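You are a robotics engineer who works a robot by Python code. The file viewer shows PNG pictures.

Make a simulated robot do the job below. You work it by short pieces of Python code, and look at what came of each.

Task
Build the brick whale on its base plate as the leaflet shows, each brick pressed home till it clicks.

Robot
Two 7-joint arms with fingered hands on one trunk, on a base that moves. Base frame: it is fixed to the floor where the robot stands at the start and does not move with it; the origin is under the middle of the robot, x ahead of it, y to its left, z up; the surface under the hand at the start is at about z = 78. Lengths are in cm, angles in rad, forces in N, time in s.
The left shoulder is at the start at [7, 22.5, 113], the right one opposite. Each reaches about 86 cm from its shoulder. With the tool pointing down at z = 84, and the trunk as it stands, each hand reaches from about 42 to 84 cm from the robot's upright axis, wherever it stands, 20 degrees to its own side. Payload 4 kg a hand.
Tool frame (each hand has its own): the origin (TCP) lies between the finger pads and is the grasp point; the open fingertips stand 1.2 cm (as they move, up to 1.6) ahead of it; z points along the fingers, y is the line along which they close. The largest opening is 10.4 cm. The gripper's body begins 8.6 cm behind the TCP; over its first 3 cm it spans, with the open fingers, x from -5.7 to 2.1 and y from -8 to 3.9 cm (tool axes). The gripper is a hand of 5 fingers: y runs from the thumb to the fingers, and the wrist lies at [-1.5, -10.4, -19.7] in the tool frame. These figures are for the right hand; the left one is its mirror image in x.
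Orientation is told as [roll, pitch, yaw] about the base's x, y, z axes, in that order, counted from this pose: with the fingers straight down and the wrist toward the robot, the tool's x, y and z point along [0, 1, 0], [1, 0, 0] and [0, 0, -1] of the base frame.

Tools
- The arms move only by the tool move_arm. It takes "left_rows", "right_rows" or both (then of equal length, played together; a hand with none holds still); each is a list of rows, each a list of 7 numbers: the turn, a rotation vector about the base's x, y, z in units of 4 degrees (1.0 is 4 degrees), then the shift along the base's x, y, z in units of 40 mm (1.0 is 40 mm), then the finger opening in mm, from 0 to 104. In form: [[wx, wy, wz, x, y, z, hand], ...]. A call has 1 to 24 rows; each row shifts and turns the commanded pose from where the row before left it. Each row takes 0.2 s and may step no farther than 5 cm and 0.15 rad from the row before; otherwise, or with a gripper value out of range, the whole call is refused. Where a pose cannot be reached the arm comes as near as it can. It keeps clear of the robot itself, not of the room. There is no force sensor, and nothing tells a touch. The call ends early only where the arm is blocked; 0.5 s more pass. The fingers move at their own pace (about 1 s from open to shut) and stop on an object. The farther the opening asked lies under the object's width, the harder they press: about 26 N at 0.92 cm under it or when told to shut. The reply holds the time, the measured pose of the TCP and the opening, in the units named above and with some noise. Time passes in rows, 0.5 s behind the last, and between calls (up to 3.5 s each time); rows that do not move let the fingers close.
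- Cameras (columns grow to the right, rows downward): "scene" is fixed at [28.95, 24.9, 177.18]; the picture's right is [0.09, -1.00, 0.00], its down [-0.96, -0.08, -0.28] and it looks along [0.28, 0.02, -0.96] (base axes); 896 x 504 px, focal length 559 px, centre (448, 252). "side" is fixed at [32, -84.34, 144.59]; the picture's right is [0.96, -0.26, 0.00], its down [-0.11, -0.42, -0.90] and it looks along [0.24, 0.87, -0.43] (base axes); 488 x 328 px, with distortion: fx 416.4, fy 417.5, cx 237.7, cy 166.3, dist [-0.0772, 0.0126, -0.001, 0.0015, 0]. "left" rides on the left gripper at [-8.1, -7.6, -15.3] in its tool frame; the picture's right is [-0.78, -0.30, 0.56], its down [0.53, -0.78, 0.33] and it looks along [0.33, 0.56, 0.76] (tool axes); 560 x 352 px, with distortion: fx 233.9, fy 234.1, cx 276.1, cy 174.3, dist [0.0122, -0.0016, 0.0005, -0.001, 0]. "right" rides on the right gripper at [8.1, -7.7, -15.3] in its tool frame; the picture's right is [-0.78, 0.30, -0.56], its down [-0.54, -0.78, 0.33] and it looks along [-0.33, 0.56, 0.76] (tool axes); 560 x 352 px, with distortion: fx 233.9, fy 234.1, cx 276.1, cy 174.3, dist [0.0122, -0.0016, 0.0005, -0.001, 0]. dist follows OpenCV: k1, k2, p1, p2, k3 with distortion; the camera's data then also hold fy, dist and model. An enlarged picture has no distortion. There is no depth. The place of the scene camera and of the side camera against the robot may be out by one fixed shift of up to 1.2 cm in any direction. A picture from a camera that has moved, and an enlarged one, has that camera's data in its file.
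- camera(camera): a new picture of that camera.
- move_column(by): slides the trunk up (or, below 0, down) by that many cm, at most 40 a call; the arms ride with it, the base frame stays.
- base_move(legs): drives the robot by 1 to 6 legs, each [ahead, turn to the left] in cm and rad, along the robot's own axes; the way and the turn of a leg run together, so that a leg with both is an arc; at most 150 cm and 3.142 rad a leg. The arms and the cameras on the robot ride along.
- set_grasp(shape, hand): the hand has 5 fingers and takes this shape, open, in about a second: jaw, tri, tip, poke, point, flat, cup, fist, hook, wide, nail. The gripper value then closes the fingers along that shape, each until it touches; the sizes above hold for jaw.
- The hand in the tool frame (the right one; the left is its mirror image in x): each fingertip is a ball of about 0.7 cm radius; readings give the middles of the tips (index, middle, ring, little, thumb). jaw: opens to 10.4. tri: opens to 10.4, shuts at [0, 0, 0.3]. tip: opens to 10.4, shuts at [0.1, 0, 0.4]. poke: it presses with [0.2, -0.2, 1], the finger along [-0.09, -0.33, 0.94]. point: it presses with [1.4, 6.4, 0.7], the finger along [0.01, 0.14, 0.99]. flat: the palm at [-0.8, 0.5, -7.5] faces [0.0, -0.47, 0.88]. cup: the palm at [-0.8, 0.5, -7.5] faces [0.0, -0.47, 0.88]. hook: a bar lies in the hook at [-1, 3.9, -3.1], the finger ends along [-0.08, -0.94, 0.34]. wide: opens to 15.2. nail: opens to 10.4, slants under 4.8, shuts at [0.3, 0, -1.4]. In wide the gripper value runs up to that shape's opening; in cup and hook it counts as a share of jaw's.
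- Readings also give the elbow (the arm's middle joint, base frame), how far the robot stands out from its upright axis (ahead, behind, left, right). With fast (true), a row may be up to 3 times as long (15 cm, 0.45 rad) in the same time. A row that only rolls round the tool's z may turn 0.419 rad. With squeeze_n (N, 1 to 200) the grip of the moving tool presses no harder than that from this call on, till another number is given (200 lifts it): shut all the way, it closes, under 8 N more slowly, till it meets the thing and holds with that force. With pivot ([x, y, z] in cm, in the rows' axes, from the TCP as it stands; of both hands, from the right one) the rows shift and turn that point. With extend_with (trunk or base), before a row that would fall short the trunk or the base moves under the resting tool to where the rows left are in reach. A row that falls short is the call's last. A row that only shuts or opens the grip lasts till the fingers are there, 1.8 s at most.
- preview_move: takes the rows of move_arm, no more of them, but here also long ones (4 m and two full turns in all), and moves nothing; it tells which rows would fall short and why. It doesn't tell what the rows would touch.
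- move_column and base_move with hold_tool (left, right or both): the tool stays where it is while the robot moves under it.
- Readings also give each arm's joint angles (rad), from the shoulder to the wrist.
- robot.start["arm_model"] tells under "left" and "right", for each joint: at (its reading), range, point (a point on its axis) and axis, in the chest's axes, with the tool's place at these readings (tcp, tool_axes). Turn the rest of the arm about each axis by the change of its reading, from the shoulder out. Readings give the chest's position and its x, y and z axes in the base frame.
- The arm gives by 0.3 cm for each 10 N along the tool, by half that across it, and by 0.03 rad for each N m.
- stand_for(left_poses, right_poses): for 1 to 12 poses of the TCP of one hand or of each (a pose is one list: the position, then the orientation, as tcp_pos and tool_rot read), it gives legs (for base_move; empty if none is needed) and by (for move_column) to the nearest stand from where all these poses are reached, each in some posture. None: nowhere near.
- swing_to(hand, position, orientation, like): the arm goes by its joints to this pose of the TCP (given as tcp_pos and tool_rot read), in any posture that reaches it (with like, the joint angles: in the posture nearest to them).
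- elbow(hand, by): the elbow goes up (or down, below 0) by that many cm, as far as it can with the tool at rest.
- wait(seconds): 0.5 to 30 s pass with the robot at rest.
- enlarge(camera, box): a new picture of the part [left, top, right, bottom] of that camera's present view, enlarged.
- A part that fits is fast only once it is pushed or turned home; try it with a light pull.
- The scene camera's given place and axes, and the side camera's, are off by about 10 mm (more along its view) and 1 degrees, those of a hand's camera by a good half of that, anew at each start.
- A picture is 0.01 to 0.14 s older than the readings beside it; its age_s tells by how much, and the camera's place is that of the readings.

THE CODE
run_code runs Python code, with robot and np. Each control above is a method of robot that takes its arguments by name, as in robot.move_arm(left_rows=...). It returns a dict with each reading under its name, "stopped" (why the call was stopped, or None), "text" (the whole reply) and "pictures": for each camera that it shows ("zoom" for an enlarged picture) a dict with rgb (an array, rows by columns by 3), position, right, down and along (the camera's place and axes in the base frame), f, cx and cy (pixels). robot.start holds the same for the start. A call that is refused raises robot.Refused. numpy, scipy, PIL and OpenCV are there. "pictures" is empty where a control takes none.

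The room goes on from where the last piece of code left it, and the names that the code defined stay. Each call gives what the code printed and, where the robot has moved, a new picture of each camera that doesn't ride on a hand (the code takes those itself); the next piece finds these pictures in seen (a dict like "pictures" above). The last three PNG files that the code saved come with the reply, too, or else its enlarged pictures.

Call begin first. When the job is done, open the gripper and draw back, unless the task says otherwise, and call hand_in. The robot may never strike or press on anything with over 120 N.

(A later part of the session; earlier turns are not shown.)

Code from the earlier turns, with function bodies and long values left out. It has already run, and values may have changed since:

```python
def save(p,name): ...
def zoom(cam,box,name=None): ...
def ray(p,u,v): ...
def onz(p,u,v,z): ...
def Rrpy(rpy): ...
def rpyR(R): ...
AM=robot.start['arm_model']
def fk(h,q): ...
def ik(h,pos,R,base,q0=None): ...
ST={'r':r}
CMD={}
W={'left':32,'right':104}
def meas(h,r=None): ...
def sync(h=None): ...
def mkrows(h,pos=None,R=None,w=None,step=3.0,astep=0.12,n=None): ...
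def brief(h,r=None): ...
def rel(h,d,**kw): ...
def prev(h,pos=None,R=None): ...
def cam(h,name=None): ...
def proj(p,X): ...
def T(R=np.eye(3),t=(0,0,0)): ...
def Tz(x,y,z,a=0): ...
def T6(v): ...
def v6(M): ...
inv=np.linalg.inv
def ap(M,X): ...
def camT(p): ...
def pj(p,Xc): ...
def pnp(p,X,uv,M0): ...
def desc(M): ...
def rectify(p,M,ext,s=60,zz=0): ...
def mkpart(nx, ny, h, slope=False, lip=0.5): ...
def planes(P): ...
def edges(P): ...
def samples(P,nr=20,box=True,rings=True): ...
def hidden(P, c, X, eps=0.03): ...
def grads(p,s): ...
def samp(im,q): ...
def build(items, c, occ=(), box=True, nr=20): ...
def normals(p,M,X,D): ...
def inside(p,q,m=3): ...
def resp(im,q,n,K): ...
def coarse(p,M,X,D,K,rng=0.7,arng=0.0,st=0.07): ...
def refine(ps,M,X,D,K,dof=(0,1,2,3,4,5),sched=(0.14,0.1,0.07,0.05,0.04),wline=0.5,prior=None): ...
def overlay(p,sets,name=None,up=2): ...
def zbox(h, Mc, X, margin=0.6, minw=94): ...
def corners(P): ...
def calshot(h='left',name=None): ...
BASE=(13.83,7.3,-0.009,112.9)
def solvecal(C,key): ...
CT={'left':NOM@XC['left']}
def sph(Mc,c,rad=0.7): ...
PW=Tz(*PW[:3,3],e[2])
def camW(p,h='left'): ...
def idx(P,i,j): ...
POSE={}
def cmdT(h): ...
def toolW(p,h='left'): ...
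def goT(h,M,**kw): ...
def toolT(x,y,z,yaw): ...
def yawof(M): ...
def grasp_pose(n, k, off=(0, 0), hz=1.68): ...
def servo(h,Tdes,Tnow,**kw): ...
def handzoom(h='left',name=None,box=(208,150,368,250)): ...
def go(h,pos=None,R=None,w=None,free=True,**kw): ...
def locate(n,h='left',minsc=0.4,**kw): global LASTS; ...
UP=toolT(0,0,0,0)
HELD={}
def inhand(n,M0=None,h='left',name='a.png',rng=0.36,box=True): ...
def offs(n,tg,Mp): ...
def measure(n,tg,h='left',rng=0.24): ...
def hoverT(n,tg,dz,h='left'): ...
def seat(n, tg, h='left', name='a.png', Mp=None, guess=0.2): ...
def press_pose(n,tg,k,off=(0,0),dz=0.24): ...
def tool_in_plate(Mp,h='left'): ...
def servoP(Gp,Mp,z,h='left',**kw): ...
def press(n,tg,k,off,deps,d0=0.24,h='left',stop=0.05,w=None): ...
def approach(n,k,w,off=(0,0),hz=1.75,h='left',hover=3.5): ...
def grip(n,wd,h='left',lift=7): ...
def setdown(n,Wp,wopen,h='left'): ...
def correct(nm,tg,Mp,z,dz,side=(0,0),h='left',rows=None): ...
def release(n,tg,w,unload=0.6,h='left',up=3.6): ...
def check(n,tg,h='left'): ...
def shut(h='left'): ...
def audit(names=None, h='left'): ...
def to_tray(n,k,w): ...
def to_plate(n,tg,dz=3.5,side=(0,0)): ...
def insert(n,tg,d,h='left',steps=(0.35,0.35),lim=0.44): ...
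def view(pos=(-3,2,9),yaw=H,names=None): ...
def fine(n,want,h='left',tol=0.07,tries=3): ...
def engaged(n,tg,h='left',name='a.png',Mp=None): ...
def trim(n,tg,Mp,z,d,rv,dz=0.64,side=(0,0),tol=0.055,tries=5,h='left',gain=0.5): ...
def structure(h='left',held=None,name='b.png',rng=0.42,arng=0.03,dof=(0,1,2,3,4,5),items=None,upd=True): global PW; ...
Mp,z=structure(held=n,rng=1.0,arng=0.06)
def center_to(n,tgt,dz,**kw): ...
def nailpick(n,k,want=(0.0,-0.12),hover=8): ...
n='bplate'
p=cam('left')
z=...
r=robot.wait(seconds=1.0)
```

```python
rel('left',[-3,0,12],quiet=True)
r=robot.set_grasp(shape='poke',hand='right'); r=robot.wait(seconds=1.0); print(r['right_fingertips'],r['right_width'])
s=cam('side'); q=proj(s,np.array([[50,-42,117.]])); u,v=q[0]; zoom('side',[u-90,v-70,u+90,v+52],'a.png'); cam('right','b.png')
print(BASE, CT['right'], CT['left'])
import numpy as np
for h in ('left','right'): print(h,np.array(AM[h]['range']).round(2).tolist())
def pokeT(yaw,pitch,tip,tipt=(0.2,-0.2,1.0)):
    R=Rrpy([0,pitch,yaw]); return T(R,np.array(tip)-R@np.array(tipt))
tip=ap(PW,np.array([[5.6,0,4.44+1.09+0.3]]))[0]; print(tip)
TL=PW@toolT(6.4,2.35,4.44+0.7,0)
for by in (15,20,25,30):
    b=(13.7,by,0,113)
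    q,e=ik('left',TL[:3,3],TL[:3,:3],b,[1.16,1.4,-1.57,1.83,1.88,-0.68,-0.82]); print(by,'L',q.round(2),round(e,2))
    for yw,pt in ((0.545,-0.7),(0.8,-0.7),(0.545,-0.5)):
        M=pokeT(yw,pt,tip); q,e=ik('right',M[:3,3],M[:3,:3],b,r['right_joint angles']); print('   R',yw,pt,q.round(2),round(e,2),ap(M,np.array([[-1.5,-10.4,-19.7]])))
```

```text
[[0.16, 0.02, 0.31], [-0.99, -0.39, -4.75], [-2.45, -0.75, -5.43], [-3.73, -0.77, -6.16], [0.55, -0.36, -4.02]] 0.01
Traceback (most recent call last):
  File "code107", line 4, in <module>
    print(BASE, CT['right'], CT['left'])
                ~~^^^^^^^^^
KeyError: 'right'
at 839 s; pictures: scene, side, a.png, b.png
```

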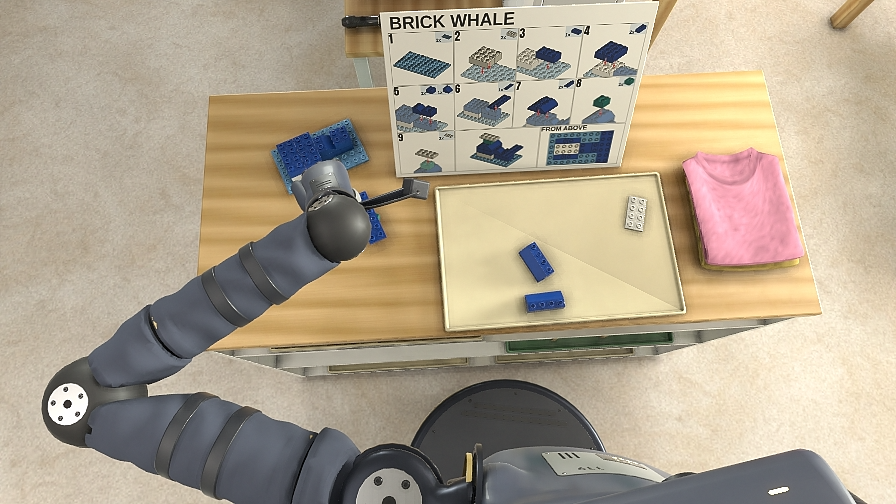

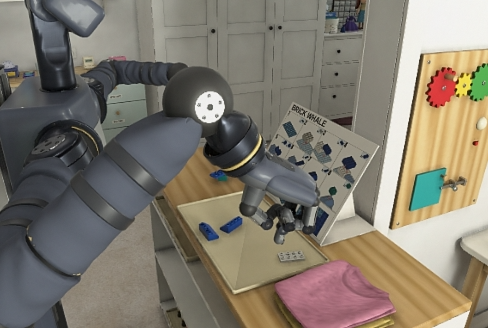

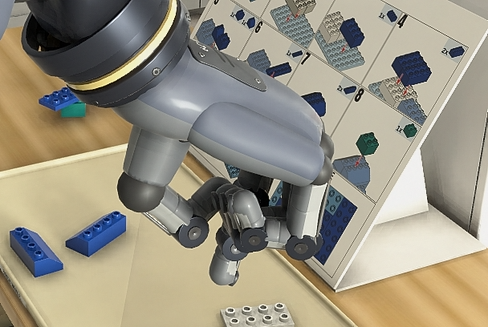

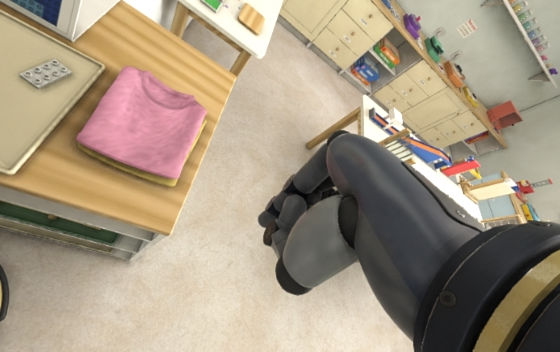

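```python
print(BASE)
for h in ('left','right'): print(h,np.array(AM[h]['range']).round(2).tolist())
def pokeT(yaw,pitch,tip,tipt=(0.16,0.0,0.31)):
    R=Rrpy([0,pitch,yaw]); return T(R,np.array(tip)-R@np.array(tipt))
tip=ap(PW,np.array([[5.6,0,4.44+1.09+0.3+0.6]]))[0]; print(tip)
TL=PW@toolT(6.4,3.0,4.44+0.7,0)
for by in (17,22,27,32):
  for bz in (113,105):
    b=(13.7,by,0,bz)
    q,e=ik('left',TL[:3,3],TL[:3,:3],b,[1.16,1.4,-1.57,1.83,1.88,-0.68,-0.82]); print(by,bz,'L',q.round(2),round(e,2))
    for yw,pt in ((0.45,-0.85),(0.55,-0.75)):
        M=pokeT(yw,pt,tip); q,e=ik('right',M[:3,3],M[:3,:3],b,r['right_joint angles']); print('   R',yw,pt,q.round(2),round(e,2),ap(M,np.array([[-1.5,-10.4,-19.7]])))
cam('left','a.png');
```

```text
(13.83, 7.3, -0.009, 112.9)
left [[-1.15, 2.97], [-0.4, 2.57], [-2.57, 2.57], [0.03, 2.51], [-2.86, 2.86], [-2.01, 2.01], [-3.0, 3.0]]
right [[-1.15, 2.97], [-0.4, 2.57], [-2.57, 2.57], [0.03, 2.51], [-2.86, 2.86], [-2.01, 2.01], [-3.0, 3.0]]
[77.116 48.253 84.521]
17 113 L [ 1.34  0.76 -1.46  0.89  2.04 -1.06 -1.08] 0.0
   R 0.45 -0.85 [ 0.81 -0.35 -0.86  0.74 -2.81  0.08 -2.95] 7.87 [[58.122 37.234 89.914]]
   R 0.55 -0.75 [ 0.84 -0.35 -0.88  0.79 -2.81  0.22 -2.95] 5.78 [[59.869 35.731 92.073]]
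17 105 L [ 1.48  0.8  -1.47  0.96  2.02 -1.17 -0.98] 0.0
   R 0.45 -0.85 [ 1.71 -0.35 -2.51  0.92 -0.71 -0.49 -2.95] 10.45 [[58.122 37.234 89.914]]
   R 0.55 -0.75 [ 1.62 -0.35 -2.02  1.01 -2.81  0.7  -1.35] 2.64 [[59.869 35.731 92.073]]
22 113 L [ 1.35  0.74 -1.5   1.01  1.99 -0.99 -0.94] 0.0
   R 0.45 -0.85 [ 0.74 -0.24 -0.83  0.94 -2.81  0.16 -2.95] 7.44 [[58.122 37.234 89.914]]
   R 0.55 -0.75 [ 0.77 -0.24 -0.85  0.98 -2.81  0.31 -2.95] 5.31 [[59.869 35.731 92.073]]
22 105 L [ 1.49  0.77 -1.49  1.07  1.98 -1.1  -0.84] 0.0
   R 0.45 -0.85 [ 1.77 -0.35 -2.23  1.21 -2.81  0.92 -1.01] 3.08 [[58.122 37.234 89.914]]
   R 0.55 -0.75 [ 1.81 -0.35 -2.28  1.19 -2.81  0.77 -0.98] 1.96 [[59.869 35.731 92.073]]
27 113 L [ 1.37  0.69 -1.53  1.08  1.93 -0.93 -0.81] 0.0
   R 0.45 -0.85 [ 0.66 -0.11 -0.81  1.16 -2.81  0.24 -2.95] 6.85 [[58.122 37.234 89.914]]
   R 0.55 -0.75 [ 0.7  -0.11 -0.82  1.19 -2.81  0.39 -2.95] 4.72 [[59.869 35.731 92.073]]
27 105 L [ 1.49  0.71 -1.48  1.14  1.9  -1.06 -0.71] 0.0
   R 0.45 -0.85 [ 0.73 -0.11 -0.75  1.33 -2.81  0.48 -2.95] 6.84 [[58.122 37.234 89.914]]
   R 0.55 -0.75 [ 1.96 -0.35 -2.45  1.36 -2.81  0.81 -0.74] 2.41 [[59.869 35.731 92.073]]
32 113 L [ 1.38  0.62 -1.56  1.12  1.87 -0.88 -0.69] 0.0
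   R 0.45 -0.85 [ 0.6   0.   -0.77  1.32 -2.81  0.3  -2.95] 6.07 [[58.122 37.234 89.914]]
   R 0.55 -0.75 [ 0.63 -0.   -0.79  1.35 -2.81  0.44 -2.95] 3.96 [[59.869 35.731 92.073]]
32 105 L [ 1.5   0.65 -1.51  1.17  1.86 -1.01 -0.6 ] 0.0
   R 0.45 -0.85 [ 0.67 -0.01 -0.71  1.48 -2.81  0.53 -2.95] 5.97 [[58.122 37.234 89.914]]
   R 0.55 -0.75 [ 0.71 -0.03 -0.72  1.49 -2.81  0.66 -2.95] 3.78 [[59.869 35.731 92.073]]
at 841 s; pictures: a.png
```

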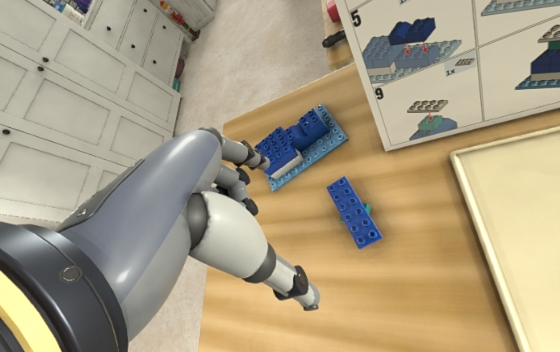

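```python
for by in (17,22,27,32):
  for bz in (113,105):
    b=(13.7,by,0,bz)
    for yw,pt in ((0.45,-0.85),(0.55,-0.75)):
        M=pokeT(yw,pt,tip); q,e=ik('right',M[:3,3],M[:3,:3],b,[1.0,0.2,-1.0,1.0,0.3,-0.5,0.5]); print(by,bz,'   R',yw,pt,q.round(2),round(e,2))
```

```text
17 113    R 0.45 -0.85 [ 1.02 -0.35 -1.57  0.83 -0.61 -0.76  1.78] 1.2
17 113    R 0.55 -0.75 [ 1.08 -0.35 -1.57  0.81 -0.42 -0.64  1.65] 0.24
17 105    R 0.45 -0.85 [ 1.19 -0.35 -1.57  0.95 -0.36 -0.87  1.64] 0.07
17 105    R 0.55 -0.75 [ 1.04 -0.34 -1.24  0.98 -0.3  -0.71  1.19] 0.0
22 113    R 0.45 -0.85 [ 0.76 -0.27 -1.15  1.01 -0.84 -0.65  1.44] 0.0
22 113    R 0.55 -0.75 [ 0.79 -0.24 -1.11  1.06 -0.52 -0.57  1.15] 0.0
22 105    R 0.45 -0.85 [ 0.95 -0.22 -1.24  1.19 -0.51 -0.82  1.31] 0.0
22 105    R 0.55 -0.75 [ 1.02 -0.17 -1.26  1.21 -0.23 -0.76  1.16] 0.0
27 113    R 0.45 -0.85 [ 0.62 -0.17 -0.98  1.22 -0.79 -0.58  1.2 ] 0.0
27 113    R 0.55 -0.75 [ 0.71 -0.11 -1.03  1.25 -0.42 -0.57  0.98] 0.0
27 105    R 0.45 -0.85 [ 0.88 -0.08 -1.18  1.38 -0.47 -0.82  1.21] 0.0
27 105    R 0.55 -0.75 [ 0.98 -0.03 -1.22  1.39 -0.19 -0.78  1.09] 0.0
32 113    R 0.45 -0.85 [ 0.52 -0.09 -0.85  1.38 -0.67 -0.51  0.97] 0.0
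32 113    R 0.55 -0.75 [ 0.64 -0.   -0.94  1.4  -0.31 -0.56  0.82] 0.0
32 105    R 0.45 -0.85 [ 0.83  0.06 -1.13  1.53 -0.42 -0.81  1.14] 0.0
32 105    R 0.55 -0.75 [ 0.91  0.1  -1.13  1.53 -0.14 -0.77  0.98] 0.0
at 841 s; pictures: none, as the robot has not moved
```

```python
def unp(p,uv,z):
    d=np.array(p['along'])+np.array(p['right'])*(uv[0]-p['cx'])/p['f']+np.array(p['down'])*(uv[1]-p['cy'])/p['f']
    o=np.array(p['position']); return o+d*(z-o[2])/d[2]
s=cam('scene'); print([unp(s,uv,78).round(1) for uv in ((194,350),(820,315),(209,96))])
p=cam('left'); print([unp(p,uv,0).round(0) for uv in ((165,135),(180,95),(215,20))])
go('left',[52,45,104],1.0,quiet=True); p=cam('left','a.png'); 
print(robot.wait(seconds=0.5)['text'])
s=cam('side','b.png')
```

```text
[array([36.5, 70.4, 78. ]), array([ 52.2, -40. ,  78. ]), array([86.8, 78.3, 78. ])]
[array([160., 270.,   0.]), array([210., 264.,   0.]), array([309., 236.,   0.])]
clock: 846.4
left_tcp_pos: [52.07, 45.25, 104.11]
left_tool_rot: [0.001, -0.003, 0.996]
left_width: 9.66
left_shape: tip
left_fingertips: [[0.04, 5.75, 0.24], [0.89, -0.42, -4.83], [2.53, -0.65, -5.46], [3.54, -0.83, -6.19], [-0.03, -5.95, 0.04]]
left_joint angles: [1.991, 1.415, -1.593, 2.391, 1.264, -2.012, 1.803]
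left_elbow: [27.61, 61.92, 116.5]
right_tcp_pos: [50.03, -42.11, 111.98]
right_tool_rot: [-0.001, -0.002, -0.002]
right_width: 0.01
right_shape: poke
right_fingertips: [[0.16, 0.02, 0.31], [-0.99, -0.39, -4.75], [-2.45, -0.75, -5.43], [-3.73, -0.77, -6.16], [0.55, -0.36, -4.02]]
right_joint angles: [1.972, 1.775, -1.279, 1.981, -1.499, 1.597, -2.936]
right_elbow: [15.66, -47.93, 112.39]
trunk travel left (down, up): [-63.2, 30.8]
robot x, y, heading: [13.69, 7.19, -0.008]
stands out: [42.1, 27.0, 61.5, 61.2]
chest position: [13.84, 7.35, 113.79]
chest axes: [[1.0, -0.0096, -0.0001], [0.0096, 1.0, 0.0001], [0.0001, -0.0001, 1.0]]
at 847 s; pictures: scene, side, a.png, b.png
```

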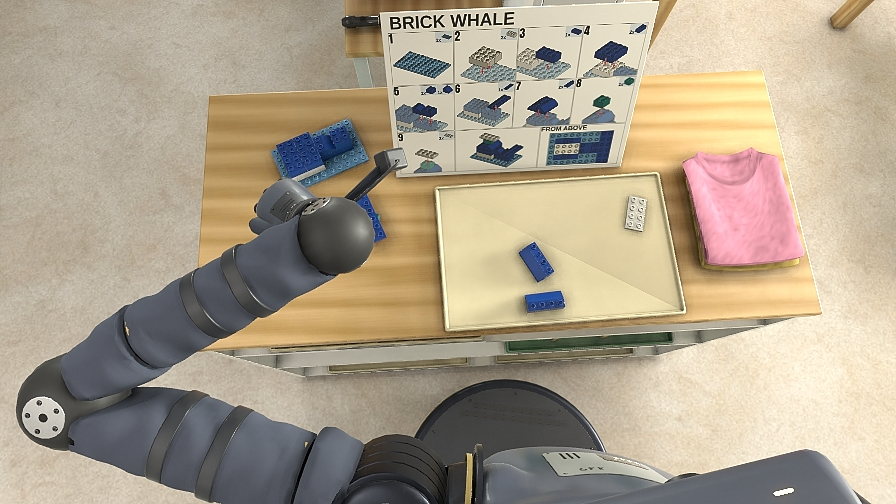

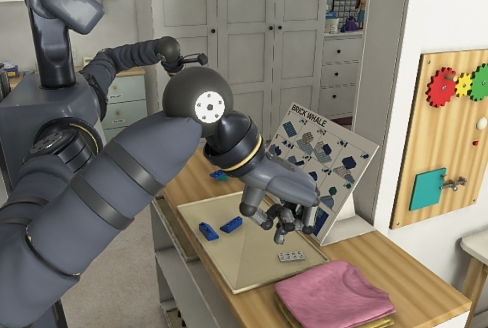

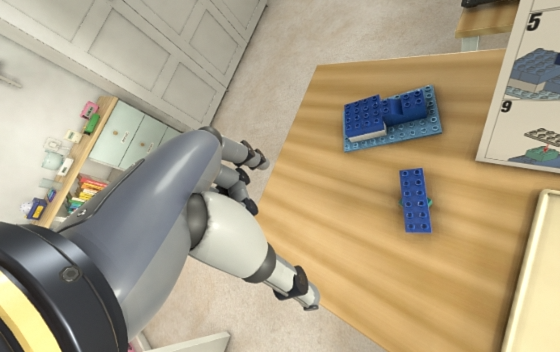

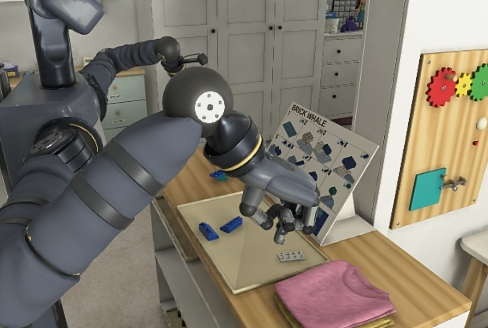

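```python
print([unp(p,uv,zz).round(0) for uv in ((228,333),(160,340)) for zz in (0,40,75)])
go('left',[50,45,106],Rrpy([0.5,0.3,0.6]),quiet=True); p2=cam('left','a.png'); brief('left')
print([unp(p2,uv,0).round(0) for uv in ((300,300),(200,340),(300,200),(100,100))])
```

```text
[array([-37., 108.,   0.]), array([-6., 84., 40.]), array([21., 62., 75.]), array([-84., 154.,   0.]), array([-38., 114.,  40.]), array([ 3., 79., 75.])]
left tcp [50.23, 45.15, 106.36] rot [0.507, 0.305, 0.594] w 9.66 | cmd [ 50.  45. 106.] [0.5 0.3 0.6] q [ 2.43  1.18 -2.09  2.18  1.55 -2.02  1.18] stop None
[array([-61., 175.,   0.]), array([-248.,  496.,    0.]), array([ 23., 150.,   0.]), array([368., 942.,   0.])]
at 851 s; pictures: scene, side, a.png
```

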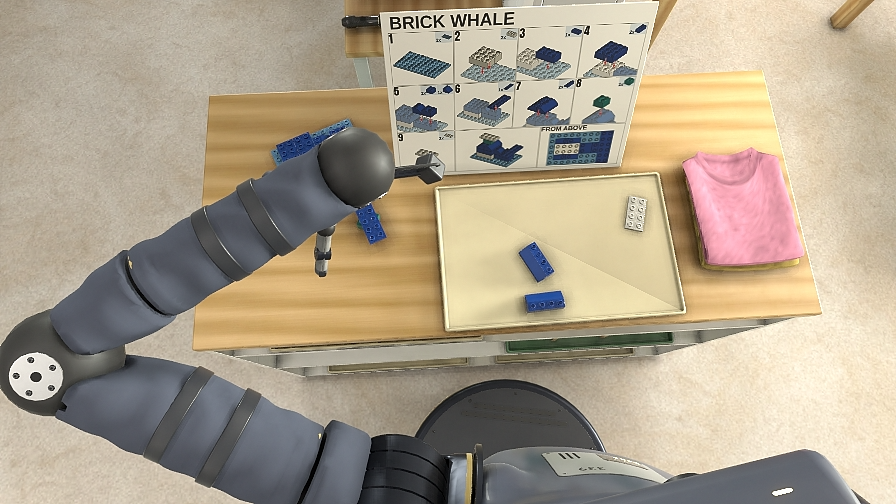

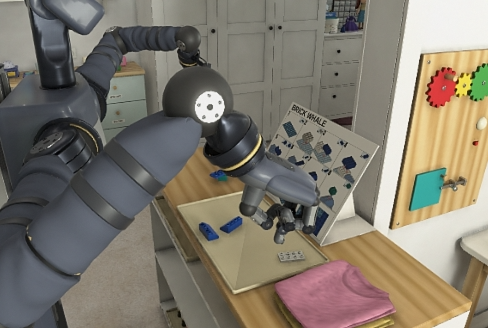

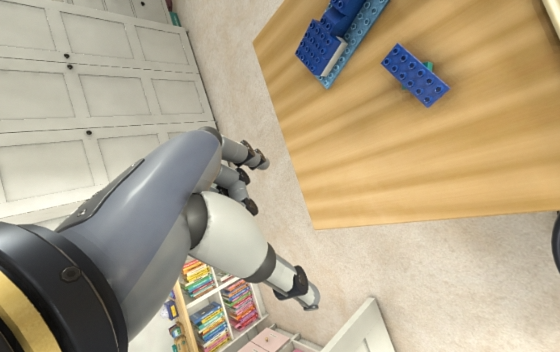

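```python
go('left',[54,36,102],0.0,quiet=True); go('left',[56,18,102],-0.5)
r=robot.base_move(legs=[[-13.7,0],[0,1.05],[22.8,0],[0,-1.04]]); print(r['text'])
sync()
```

```text
left tcp [56.21, 18.05, 102.47] rot [-0.002, 0.0, -0.501] w 9.66 | cmd [ 56.  18. 102.] [ 0.   0.  -0.5] q [ 2.25  0.88 -1.95  2.34  1.43 -1.02  1.05] stop None
clock: 864.9
left_tcp_pos: [53.13, 41.75, 102.56]
left_tool_rot: [0.001, 0.0, -0.428]
left_width: 9.66
left_shape: tip
left_fingertips: [[0.04, 5.75, 0.24], [0.89, -0.42, -4.83], [2.53, -0.65, -5.46], [3.54, -0.83, -6.19], [-0.03, -5.95, 0.04]]
left_joint angles: [2.246, 0.887, -1.953, 2.342, 1.422, -1.025, 1.051]
left_elbow: [33.59, 75.89, 126.42]
right_tcp_pos: [51.36, -18.66, 111.97]
right_tool_rot: [-0.001, -0.001, 0.073]
right_width: 0.01
right_shape: poke
right_fingertips: [[0.16, 0.02, 0.31], [-0.99, -0.39, -4.75], [-2.45, -0.75, -5.43], [-3.73, -0.77, -6.16], [0.55, -0.36, -4.02]]
right_joint angles: [1.967, 1.761, -1.255, 1.969, -1.496, 1.614, -2.934]
right_elbow: [17.95, -27.02, 112.07]
trunk travel left (down, up): [-62.6, 31.4]
robot x, y, heading: [11.38, 27.64, 0.068]
stands out: [48.5, 27.0, 54.1, 61.2]
chest position: [11.67, 27.95, 113.1]
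chest axes: [[0.998, 0.0633, -0.0002], [-0.0633, 0.998, -0.0002], [0.0002, 0.0002, 1.0]]
at 865 s; pictures: scene, side
```

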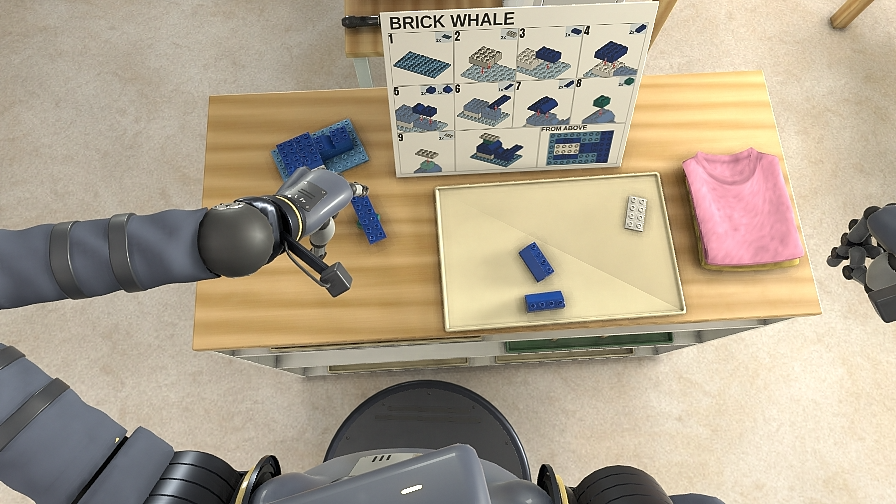

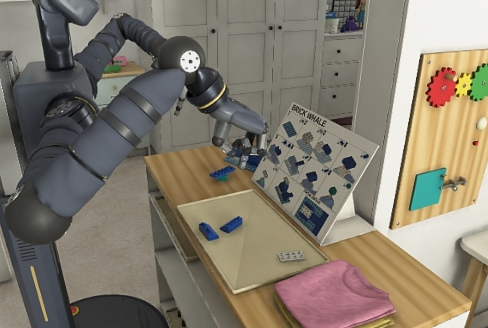

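```python
BASE=(11.5,27.8,0.065,113.0)
W['right']=0
Ms=T(Rrpy([0,-0.85,0.3]),[58,0,110])
q,e=ik('right',Ms[:3,3],Ms[:3,:3],BASE,[0.7,0.2,-1.0,1.5,-0.5,-0.5,1.0]); print(q.round(2),e)
M=pokeT(0.45,-0.85,tip); q2,e2=ik('right',M[:3,3],M[:3,:3],BASE,q); print(q2.round(2),e2)
q3,e3=ik('left',TL[:3,3],TL[:3,:3],BASE,[1.16,1.4,-1.57,1.83,1.88,-0.68,-0.82]); print(q3.round(2),e3)
r=robot.swing_to(hand='right',position=[58,0,110],orientation=[0,-0.85,0.3],like=[float(x) for x in q]); print(r['text'])
sync('right')
```

```text
[-0.08  0.86  0.67  2.46  1.13 -0.98  0.2 ] 1.8612817440622627
[ 0.47 -0.28 -0.59  1.23 -0.74 -0.38  0.77] 0.00025035692664116124
[ 1.38  0.46 -1.51  0.81  1.97 -0.99 -0.92] 9.386302788244676e-05
Traceback (most recent call last):
  File "code113", line 7, in <module>
    r=robot.swing_to(hand='right',position=[58,0,110],orientation=[0,-0.85,0.3],like=[float(x) for x in q]); print(r['text'])
Refused: it found no way there; nothing moved
at 867 s; pictures: scene, side
```

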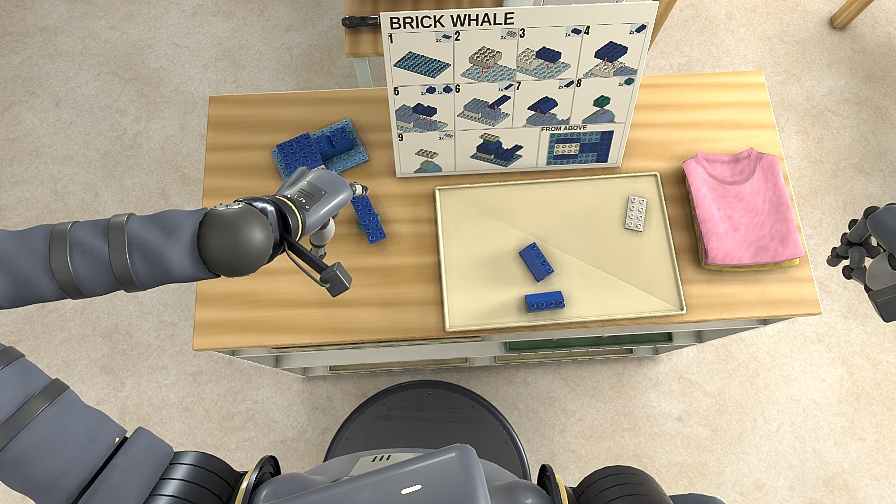

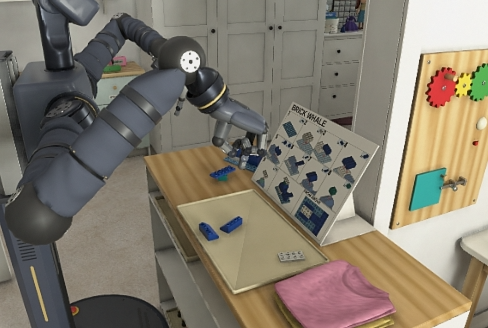

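```python
for pos,rp in (([68,10,106],[0,-0.6,0.3]),([68,-10,108],[0,-0.6,0.0]),([66,-15,110],[0,-0.3,0.0])):
    q,e=ik('right',pos,Rrpy(rp),BASE,[0.8,0.5,-1.0,1.8,0.0,-0.7,0.8]); print(pos,q.round(2),e)
    if e<0.01:
        try:
            r=robot.swing_to(hand='right',position=pos,orientation=rp,like=[float(x) for x in q]); print(r['text']); break
        except robot.Refused as ex: print('refused',ex)
sync('right')
```

```text
[68, 10, 106] [ 0.9   1.1  -0.67  2.3   0.64 -1.08  0.87] 0.0002916271862436345
clock: 874.2
left_tcp_pos: [53.12, 41.76, 102.57]
left_tool_rot: [0.001, 0.0, -0.425]
left_width: 9.66
left_shape: tip
left_fingertips: [[0.04, 5.75, 0.24], [0.89, -0.42, -4.83], [2.53, -0.65, -5.46], [3.54, -0.83, -6.19], [-0.03, -5.95, 0.04]]
left_joint angles: [2.246, 0.887, -1.953, 2.342, 1.421, -1.023, 1.052]
left_elbow: [33.55, 76.48, 126.39]
right_tcp_pos: [67.97, 10.08, 105.99]
right_tool_rot: [-0.001, -0.599, 0.303]
right_width: 0.01
right_shape: poke
right_fingertips: [[0.16, 0.02, 0.31], [-0.99, -0.39, -4.75], [-2.45, -0.75, -5.43], [-3.73, -0.77, -6.16], [0.55, -0.36, -4.02]]
right_joint angles: [0.998, 1.157, -0.791, 2.302, 0.634, -1.035, 0.932]
right_elbow: [35.15, -22.71, 106.17]
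trunk travel left (down, up): [-62.6, 31.4]
robot x, y, heading: [11.38, 27.64, 0.069]
stands out: [57.6, 27.0, 54.1, 59.7]
chest position: [11.67, 27.93, 113.13]
chest axes: [[0.9979, 0.064, -0.0001], [-0.064, 0.9979, 0.0], [0.0001, 0.0, 1.0]]
at 874 s; pictures: scene, side
```

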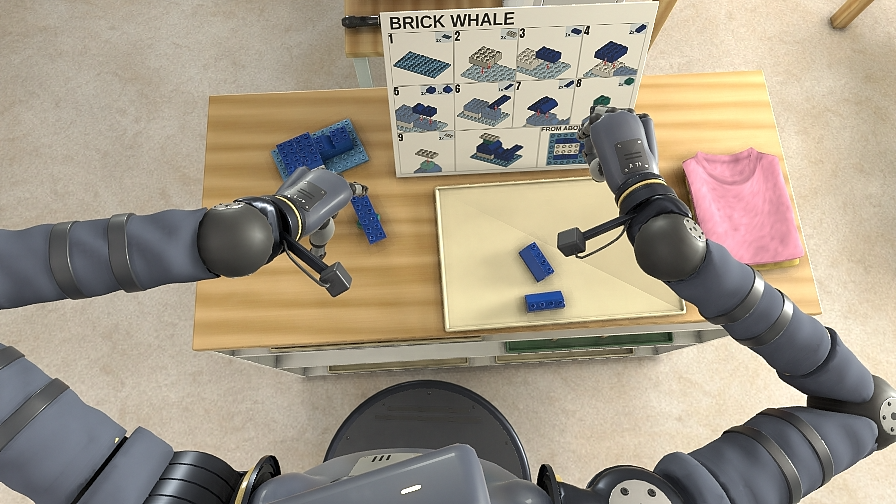

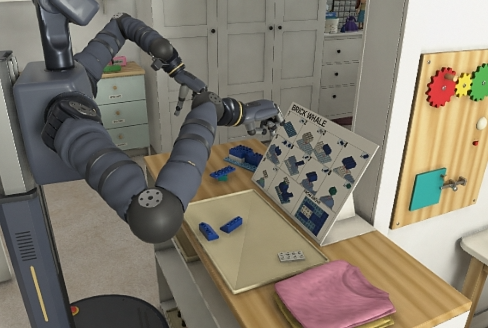

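```python
r=robot.set_grasp(shape='tri',hand='left'); W['left']=104
go('left',[64,50,95],-0.8,w=32,quiet=True,squeeze_n=200)
TL=PW@toolT(6.4,3.0,4.44+0.7,0)
goT('left',Tz(0,0,7)@TL,quiet=True); robot.wait(seconds=0.5)
Mp,z=structure('left',rng=0.6); 
TL=PW@toolT(6.4,3.0,4.44+0.7,0); servo('left',Tz(0,0,2)@TL,toolW(z,'left'),step=1.5); robot.wait(seconds=0.5)
Mp,z=structure('left'); print(desc(tool_in_plate(Mp)@inv(UP))); cam('left','a.png');
```

```text
OFF TARGET 23.57 0.073
left tcp [61.04, 73.38, 95.13] rot [0.003, -0.004, -0.727] w 3.33 | cmd [64. 50. 95.] [ 0.   0.  -0.8] q [ 2.    1.37 -2.03  1.57  2.07 -1.02 -0.73] stop None
Traceback (most recent call last):
  File "code115", line 2, in <module>
    go('left',[64,50,95],-0.8,w=32,quiet=True,squeeze_n=200)
    ~~^^^^^^^^^^^^^^^^^^^^^^^^^^^^^^^^^^^^^^^^^^^^^^^^^^^^^^
  File "code21", line 6, in go
    print('OFF TARGET',round(e,2),round(a,3)); brief(h); raise RuntimeError('short')
                                                         ^^^^^^^^^^^^^^^^^^^^^^^^^^^
RuntimeError: short
at 880 s; pictures: scene, side
```

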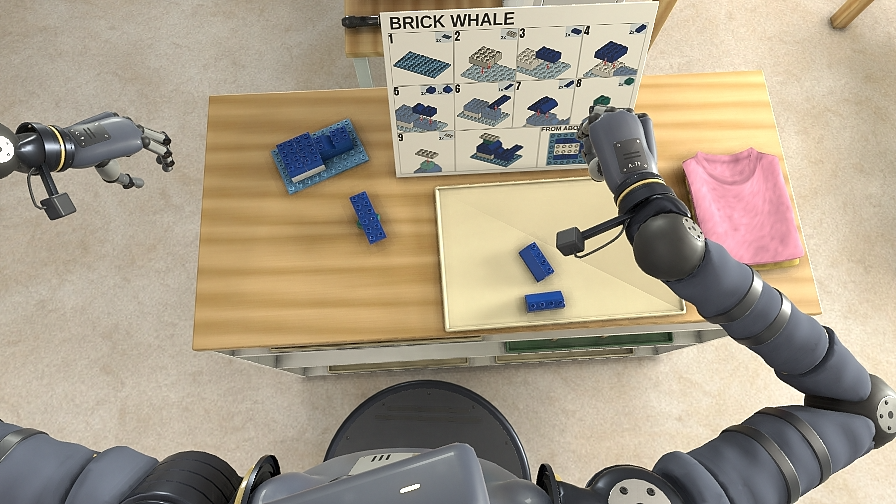

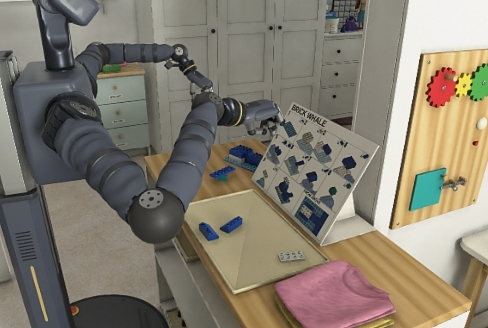

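```python
ST['r']=robot.wait(seconds=0.5); sync(); print(CMD)
go('left',[64,52,95],-0.8)
TL=PW@toolT(6.4,3.0,4.44+0.7,0)
goT('left',Tz(0,0,7)@TL,quiet=True); robot.wait(seconds=0.5)
Mp,z=structure('left',rng=0.6); 
TL=PW@toolT(6.4,3.0,4.44+0.7,0); servo('left',Tz(0,0,2)@TL,toolW(z,'left'),step=1.5); robot.wait(seconds=0.5)
Mp,z=structure('left'); print(desc(tool_in_plate(Mp)@inv(UP))); cam('left','a.png');
```

```text
{'left': (array([61.03, 73.38, 95.14]), array([[ 0.662,  0.749,  0.004],
       [ 0.749, -0.662, -0.002],
       [ 0.001,  0.004, -1.   ]])), 'right': (array([ 68.14,  10.12, 106.03]), array([[-0.299,  0.787,  0.539],
       [ 0.954,  0.248,  0.167],
       [-0.002,  0.565, -0.825]]))}
left tcp [63.96, 51.98, 94.94] rot [0.002, 0.011, -0.799] w 3.33 | cmd [64. 52. 95.] [ 0.   0.  -0.8] q [ 2.02  1.   -2.09  1.86  1.83 -0.74 -0.13] stop None
structure 0.8 {'n': 1266, 'inl': 0.95, 'mad': 0.15, 'bias': [0.08, 0.05]} xyz [74.259 52.838 78.143] rpy(deg) [ -0.12   0.01 -58.73]
left tcp [80.03, 48.95, 85.08] rot [-0.001, 0.006, -1.022] w 3.33 | cmd [80.28 48.67 85.28] [-0.004 -0.    -1.026] q [ 1.54  0.47 -1.85  0.86  2.28 -0.89 -0.96] stop None
structure 0.69 {'n': 1053, 'inl': 0.95, 'mad': 0.16, 'bias': [0.11, 0.01]} xyz [74.042 52.926 77.975] rpy(deg) [ -0.09   0.13 -58.82]
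xyz [6.412 2.886 6.962] rpy(deg) [-0.03  0.13 -0.03]
at 887 s; pictures: scene, side, b.png, a.png
```

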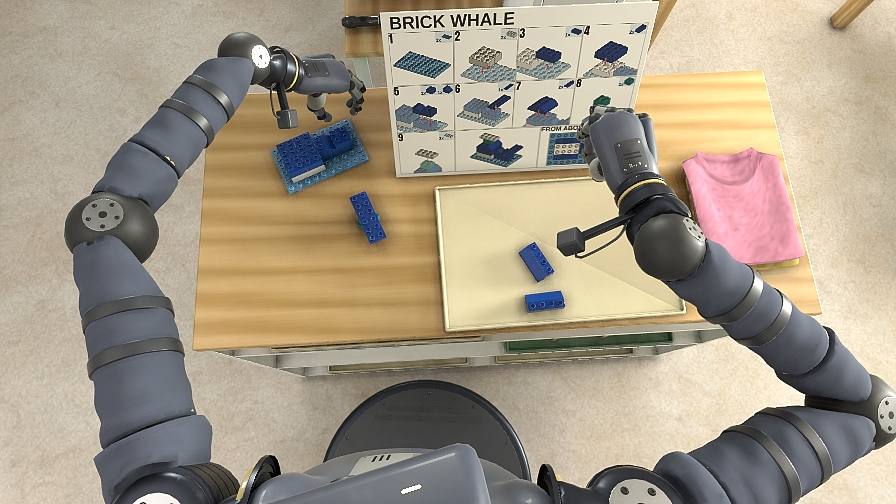

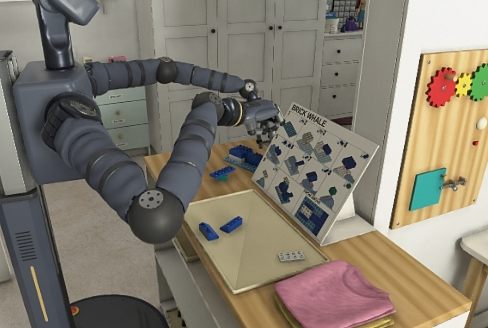

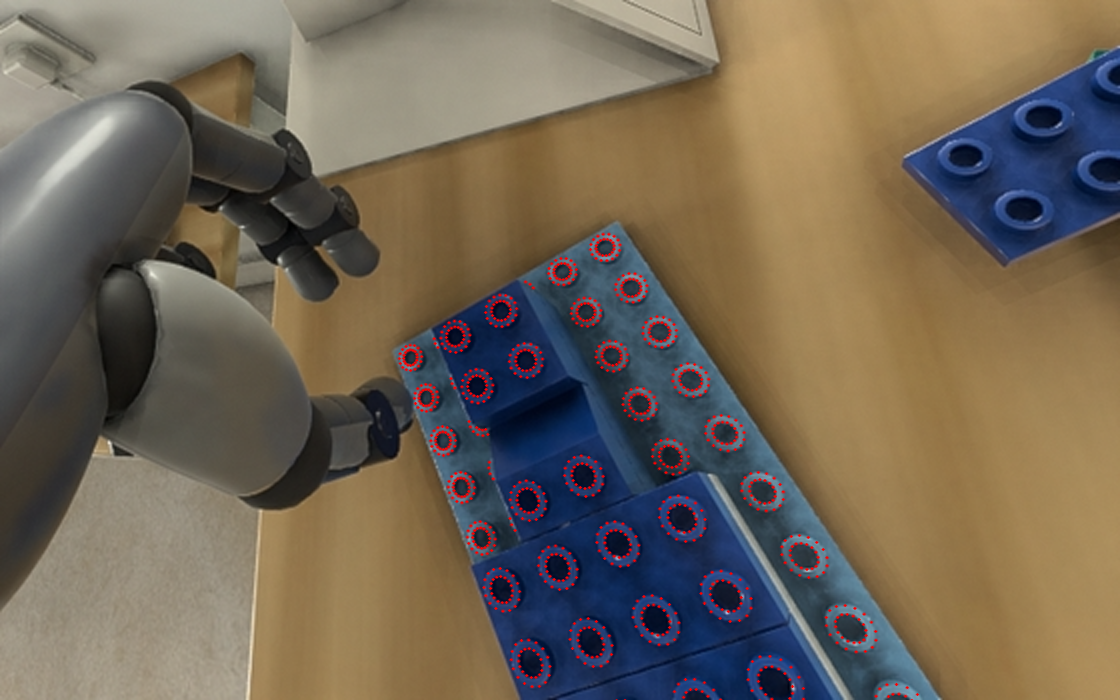

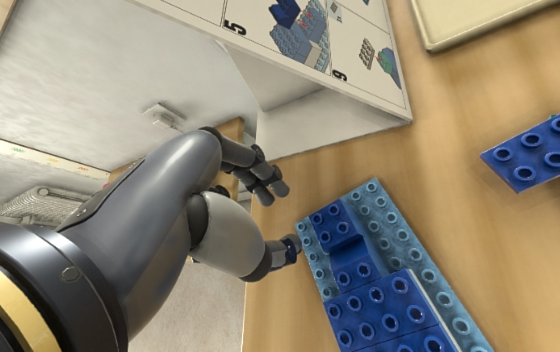

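```python
YW,PT=0.45,-0.85
def rtip(x,y,z,**kw):
    M=pokeT(YW,PT,ap(PW,np.array([[x,y,z]]))[0]); return goT('right',M,**kw)
goT('right',pokeT(0.35,PT,[68,22,100]),step=2.5)
goT('right',pokeT(YW,PT,[68,40,94]),step=2.5)
rtip(5.6,-4,4.44+1.09+0.3+0.6+4,step=1.5); r=robot.wait(seconds=0.5); print(r['right_elbow'],r['left_tcp_pos'])
cam('left','a.png'); cam('right','b.png'); zoom('scene',[220,10,560,230],'c.png');
```

```text
right tcp [67.88, 21.72, 100.04] rot [0.0, -0.85, 0.35] w 0.01 | cmd [ 67.84  21.77 100.2 ] [ 0.   -0.85  0.35] q [ 0.73  0.78 -0.93  2.3  -0.13 -1.04  1.11] stop None
right tcp [67.83, 39.46, 93.92] rot [0.005, -0.846, 0.446] w 0.01 | cmd [67.86 39.75 94.2 ] [ 0.   -0.85  0.45] q [ 0.73  0.28 -1.14  1.95 -0.42 -1.03  1.1 ] stop None
right tcp [73.2, 45.59, 88.39] rot [0.005, -0.846, 0.446] w 0.01 | cmd [73.38 45.82 88.61] [ 0.   -0.85  0.45] q [ 0.74  0.09 -1.16  1.54 -0.56 -0.83  1.24] stop None
[43.07, 6.38, 89.44] [80.04, 48.95, 85.07]
at 893 s; pictures: scene, side, a.png, b.png, c.png
```

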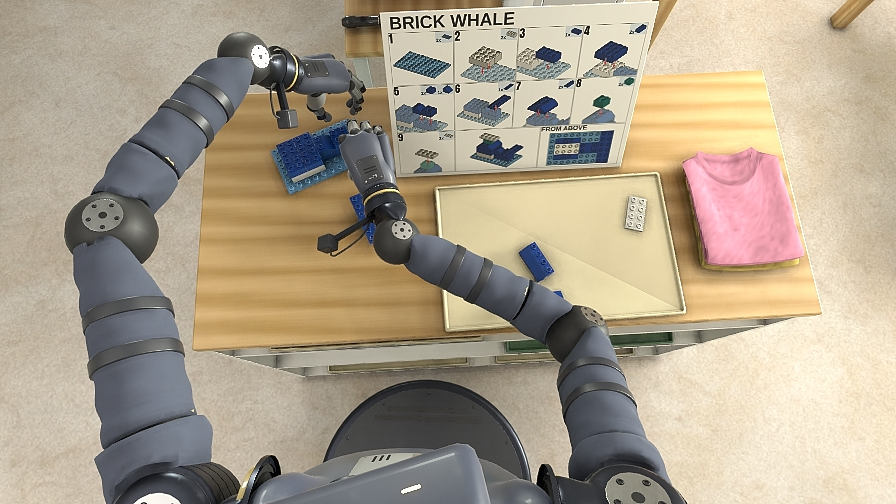

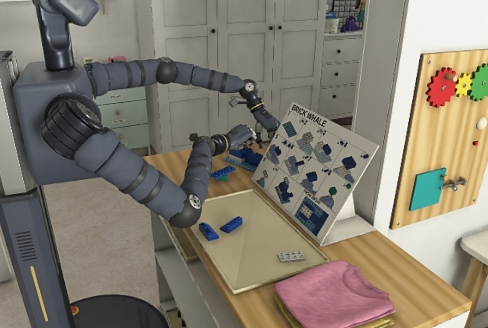

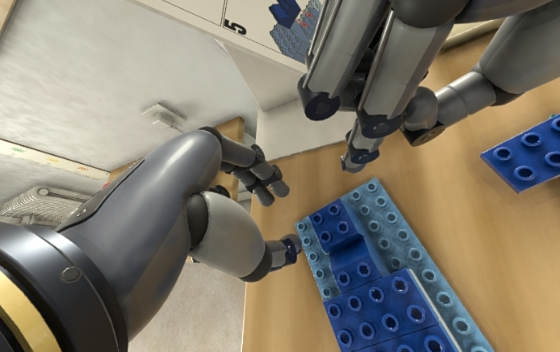

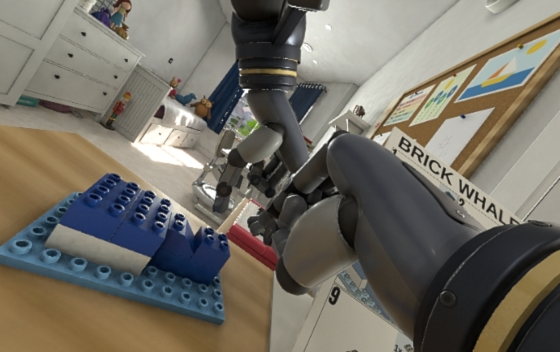

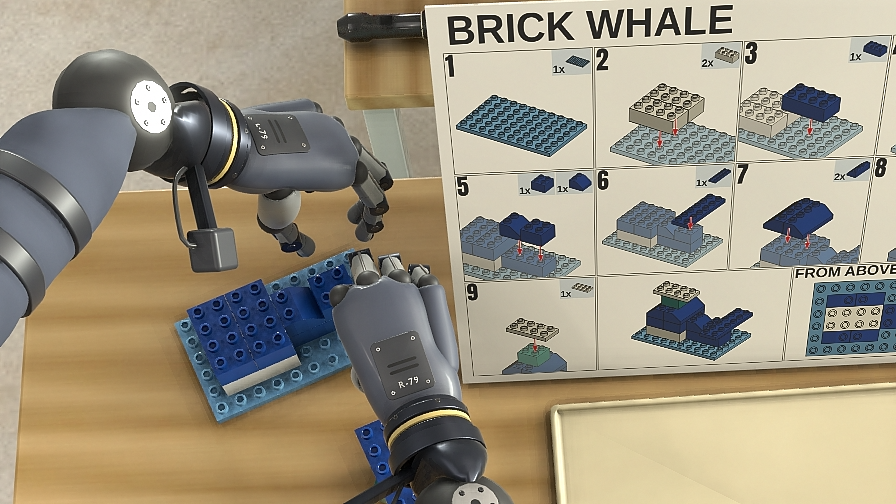

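```python
r=robot.elbow(hand='right',by=10); ST['r']=r; print(r['right_elbow'],r['right_tcp_pos'],r['right_joint angles'])
ZT=4.44+1.09+0.3+0.6
rtip(5.6,-2,ZT+2.5,step=1.0); rtip(5.6,-0.3,ZT+2,step=0.7); r=robot.wait(seconds=0.5); print(r['right_elbow'],r['left_tcp_pos'],r['right_fingertips'][0])
p=cam('left','a.png'); cam('right','b.png'); zoom('scene',[280,30,450,150],'c.png');
```

```text
[50.06, 4.36, 98.96] [73.34, 45.66, 88.29] [1.129, 0.157, -1.642, 1.529, -0.44, -1.03, 1.705]
right tcp [74.8, 46.85, 86.95] rot [0.005, -0.851, 0.446] w 0.01 | cmd [75.09 46.85 87.11] [ 0.   -0.85  0.45] q [ 1.11  0.11 -1.64  1.41 -0.47 -0.97  1.74] stop None
right tcp [76.39, 47.64, 86.4] rot [0.006, -0.847, 0.448] w 0.01 | cmd [76.54 47.73 86.61] [ 0.   -0.85  0.45] q [ 1.12  0.07 -1.64  1.32 -0.48 -0.92  1.77] stop None
[49.7, 7.33, 98.71] [80.05, 48.96, 85.06] [0.16, 0.02, 0.31]
at 897 s; pictures: scene, side, a.png, b.png, c.png
```

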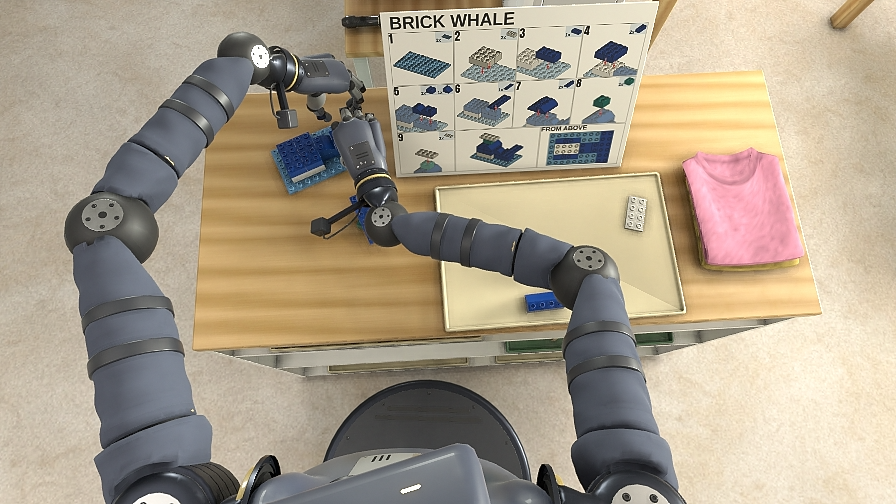

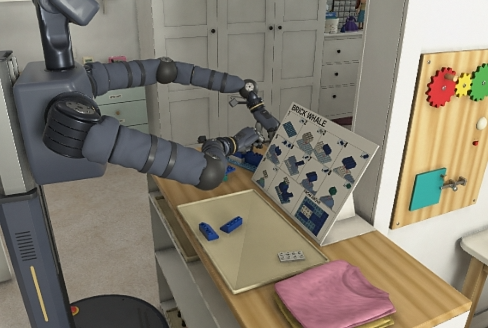

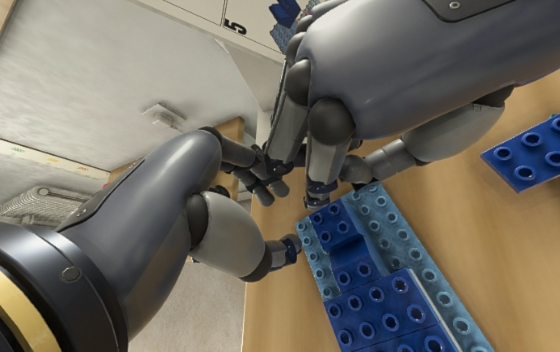

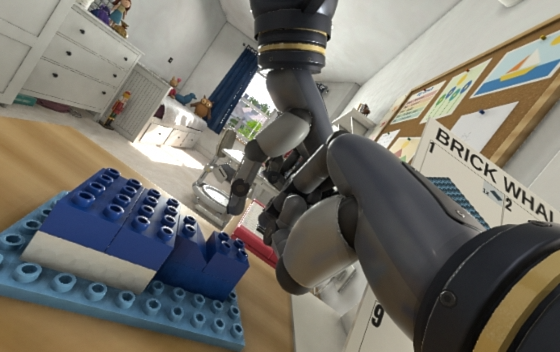

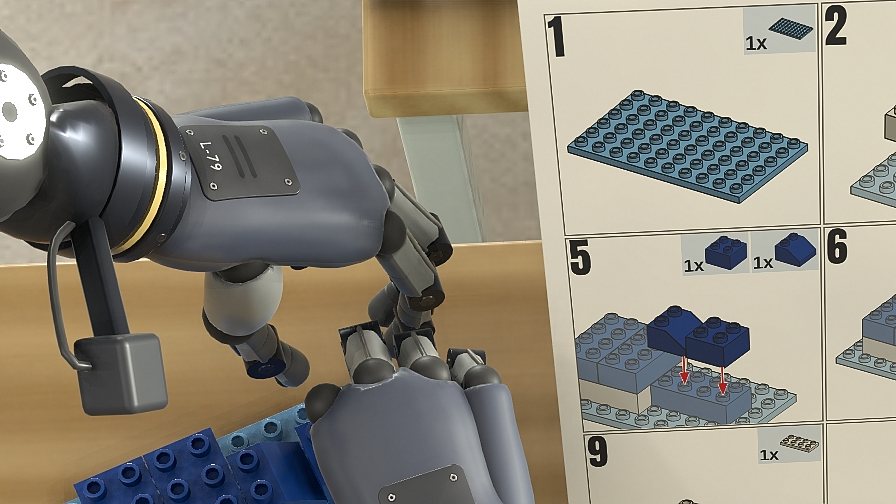

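```python
def rball(r):
    Tt=T(Rrpy(r['right_tool_rot']),r['right_tcp_pos']); return ap(Tt,np.array([r['right_fingertips'][0]]))[0]
def ballpts(c,o,rad=0.7):
    d=(c-o)/np.linalg.norm(c-o); a=np.cross(d,[0,0,1.]); a/=np.linalg.norm(a); b=np.cross(d,a); t=np.linspace(0,2*np.pi,40)
    return c+rad*(np.outer(np.cos(t),a)+np.outer(np.sin(t),b))
r=robot.wait(seconds=0.5); c=rball(r); print(c, ap(inv(PW),c[None]))
z=zoom('left',[265,165,375,234]); Cw=camW(z,'left')
X=np.vstack([ballpts(c,Cw[:3,3]),c[None]])
overlay(z,[(inv(Cw),X,(255,0,0))],'a.png')
zoom('right',[200,160,340,290],'b.png');
```

```text
[76.532 47.891 86.231] [[ 5.597 -0.477  8.255]]
at 898 s; pictures: scene, side, a.png, b.png
```

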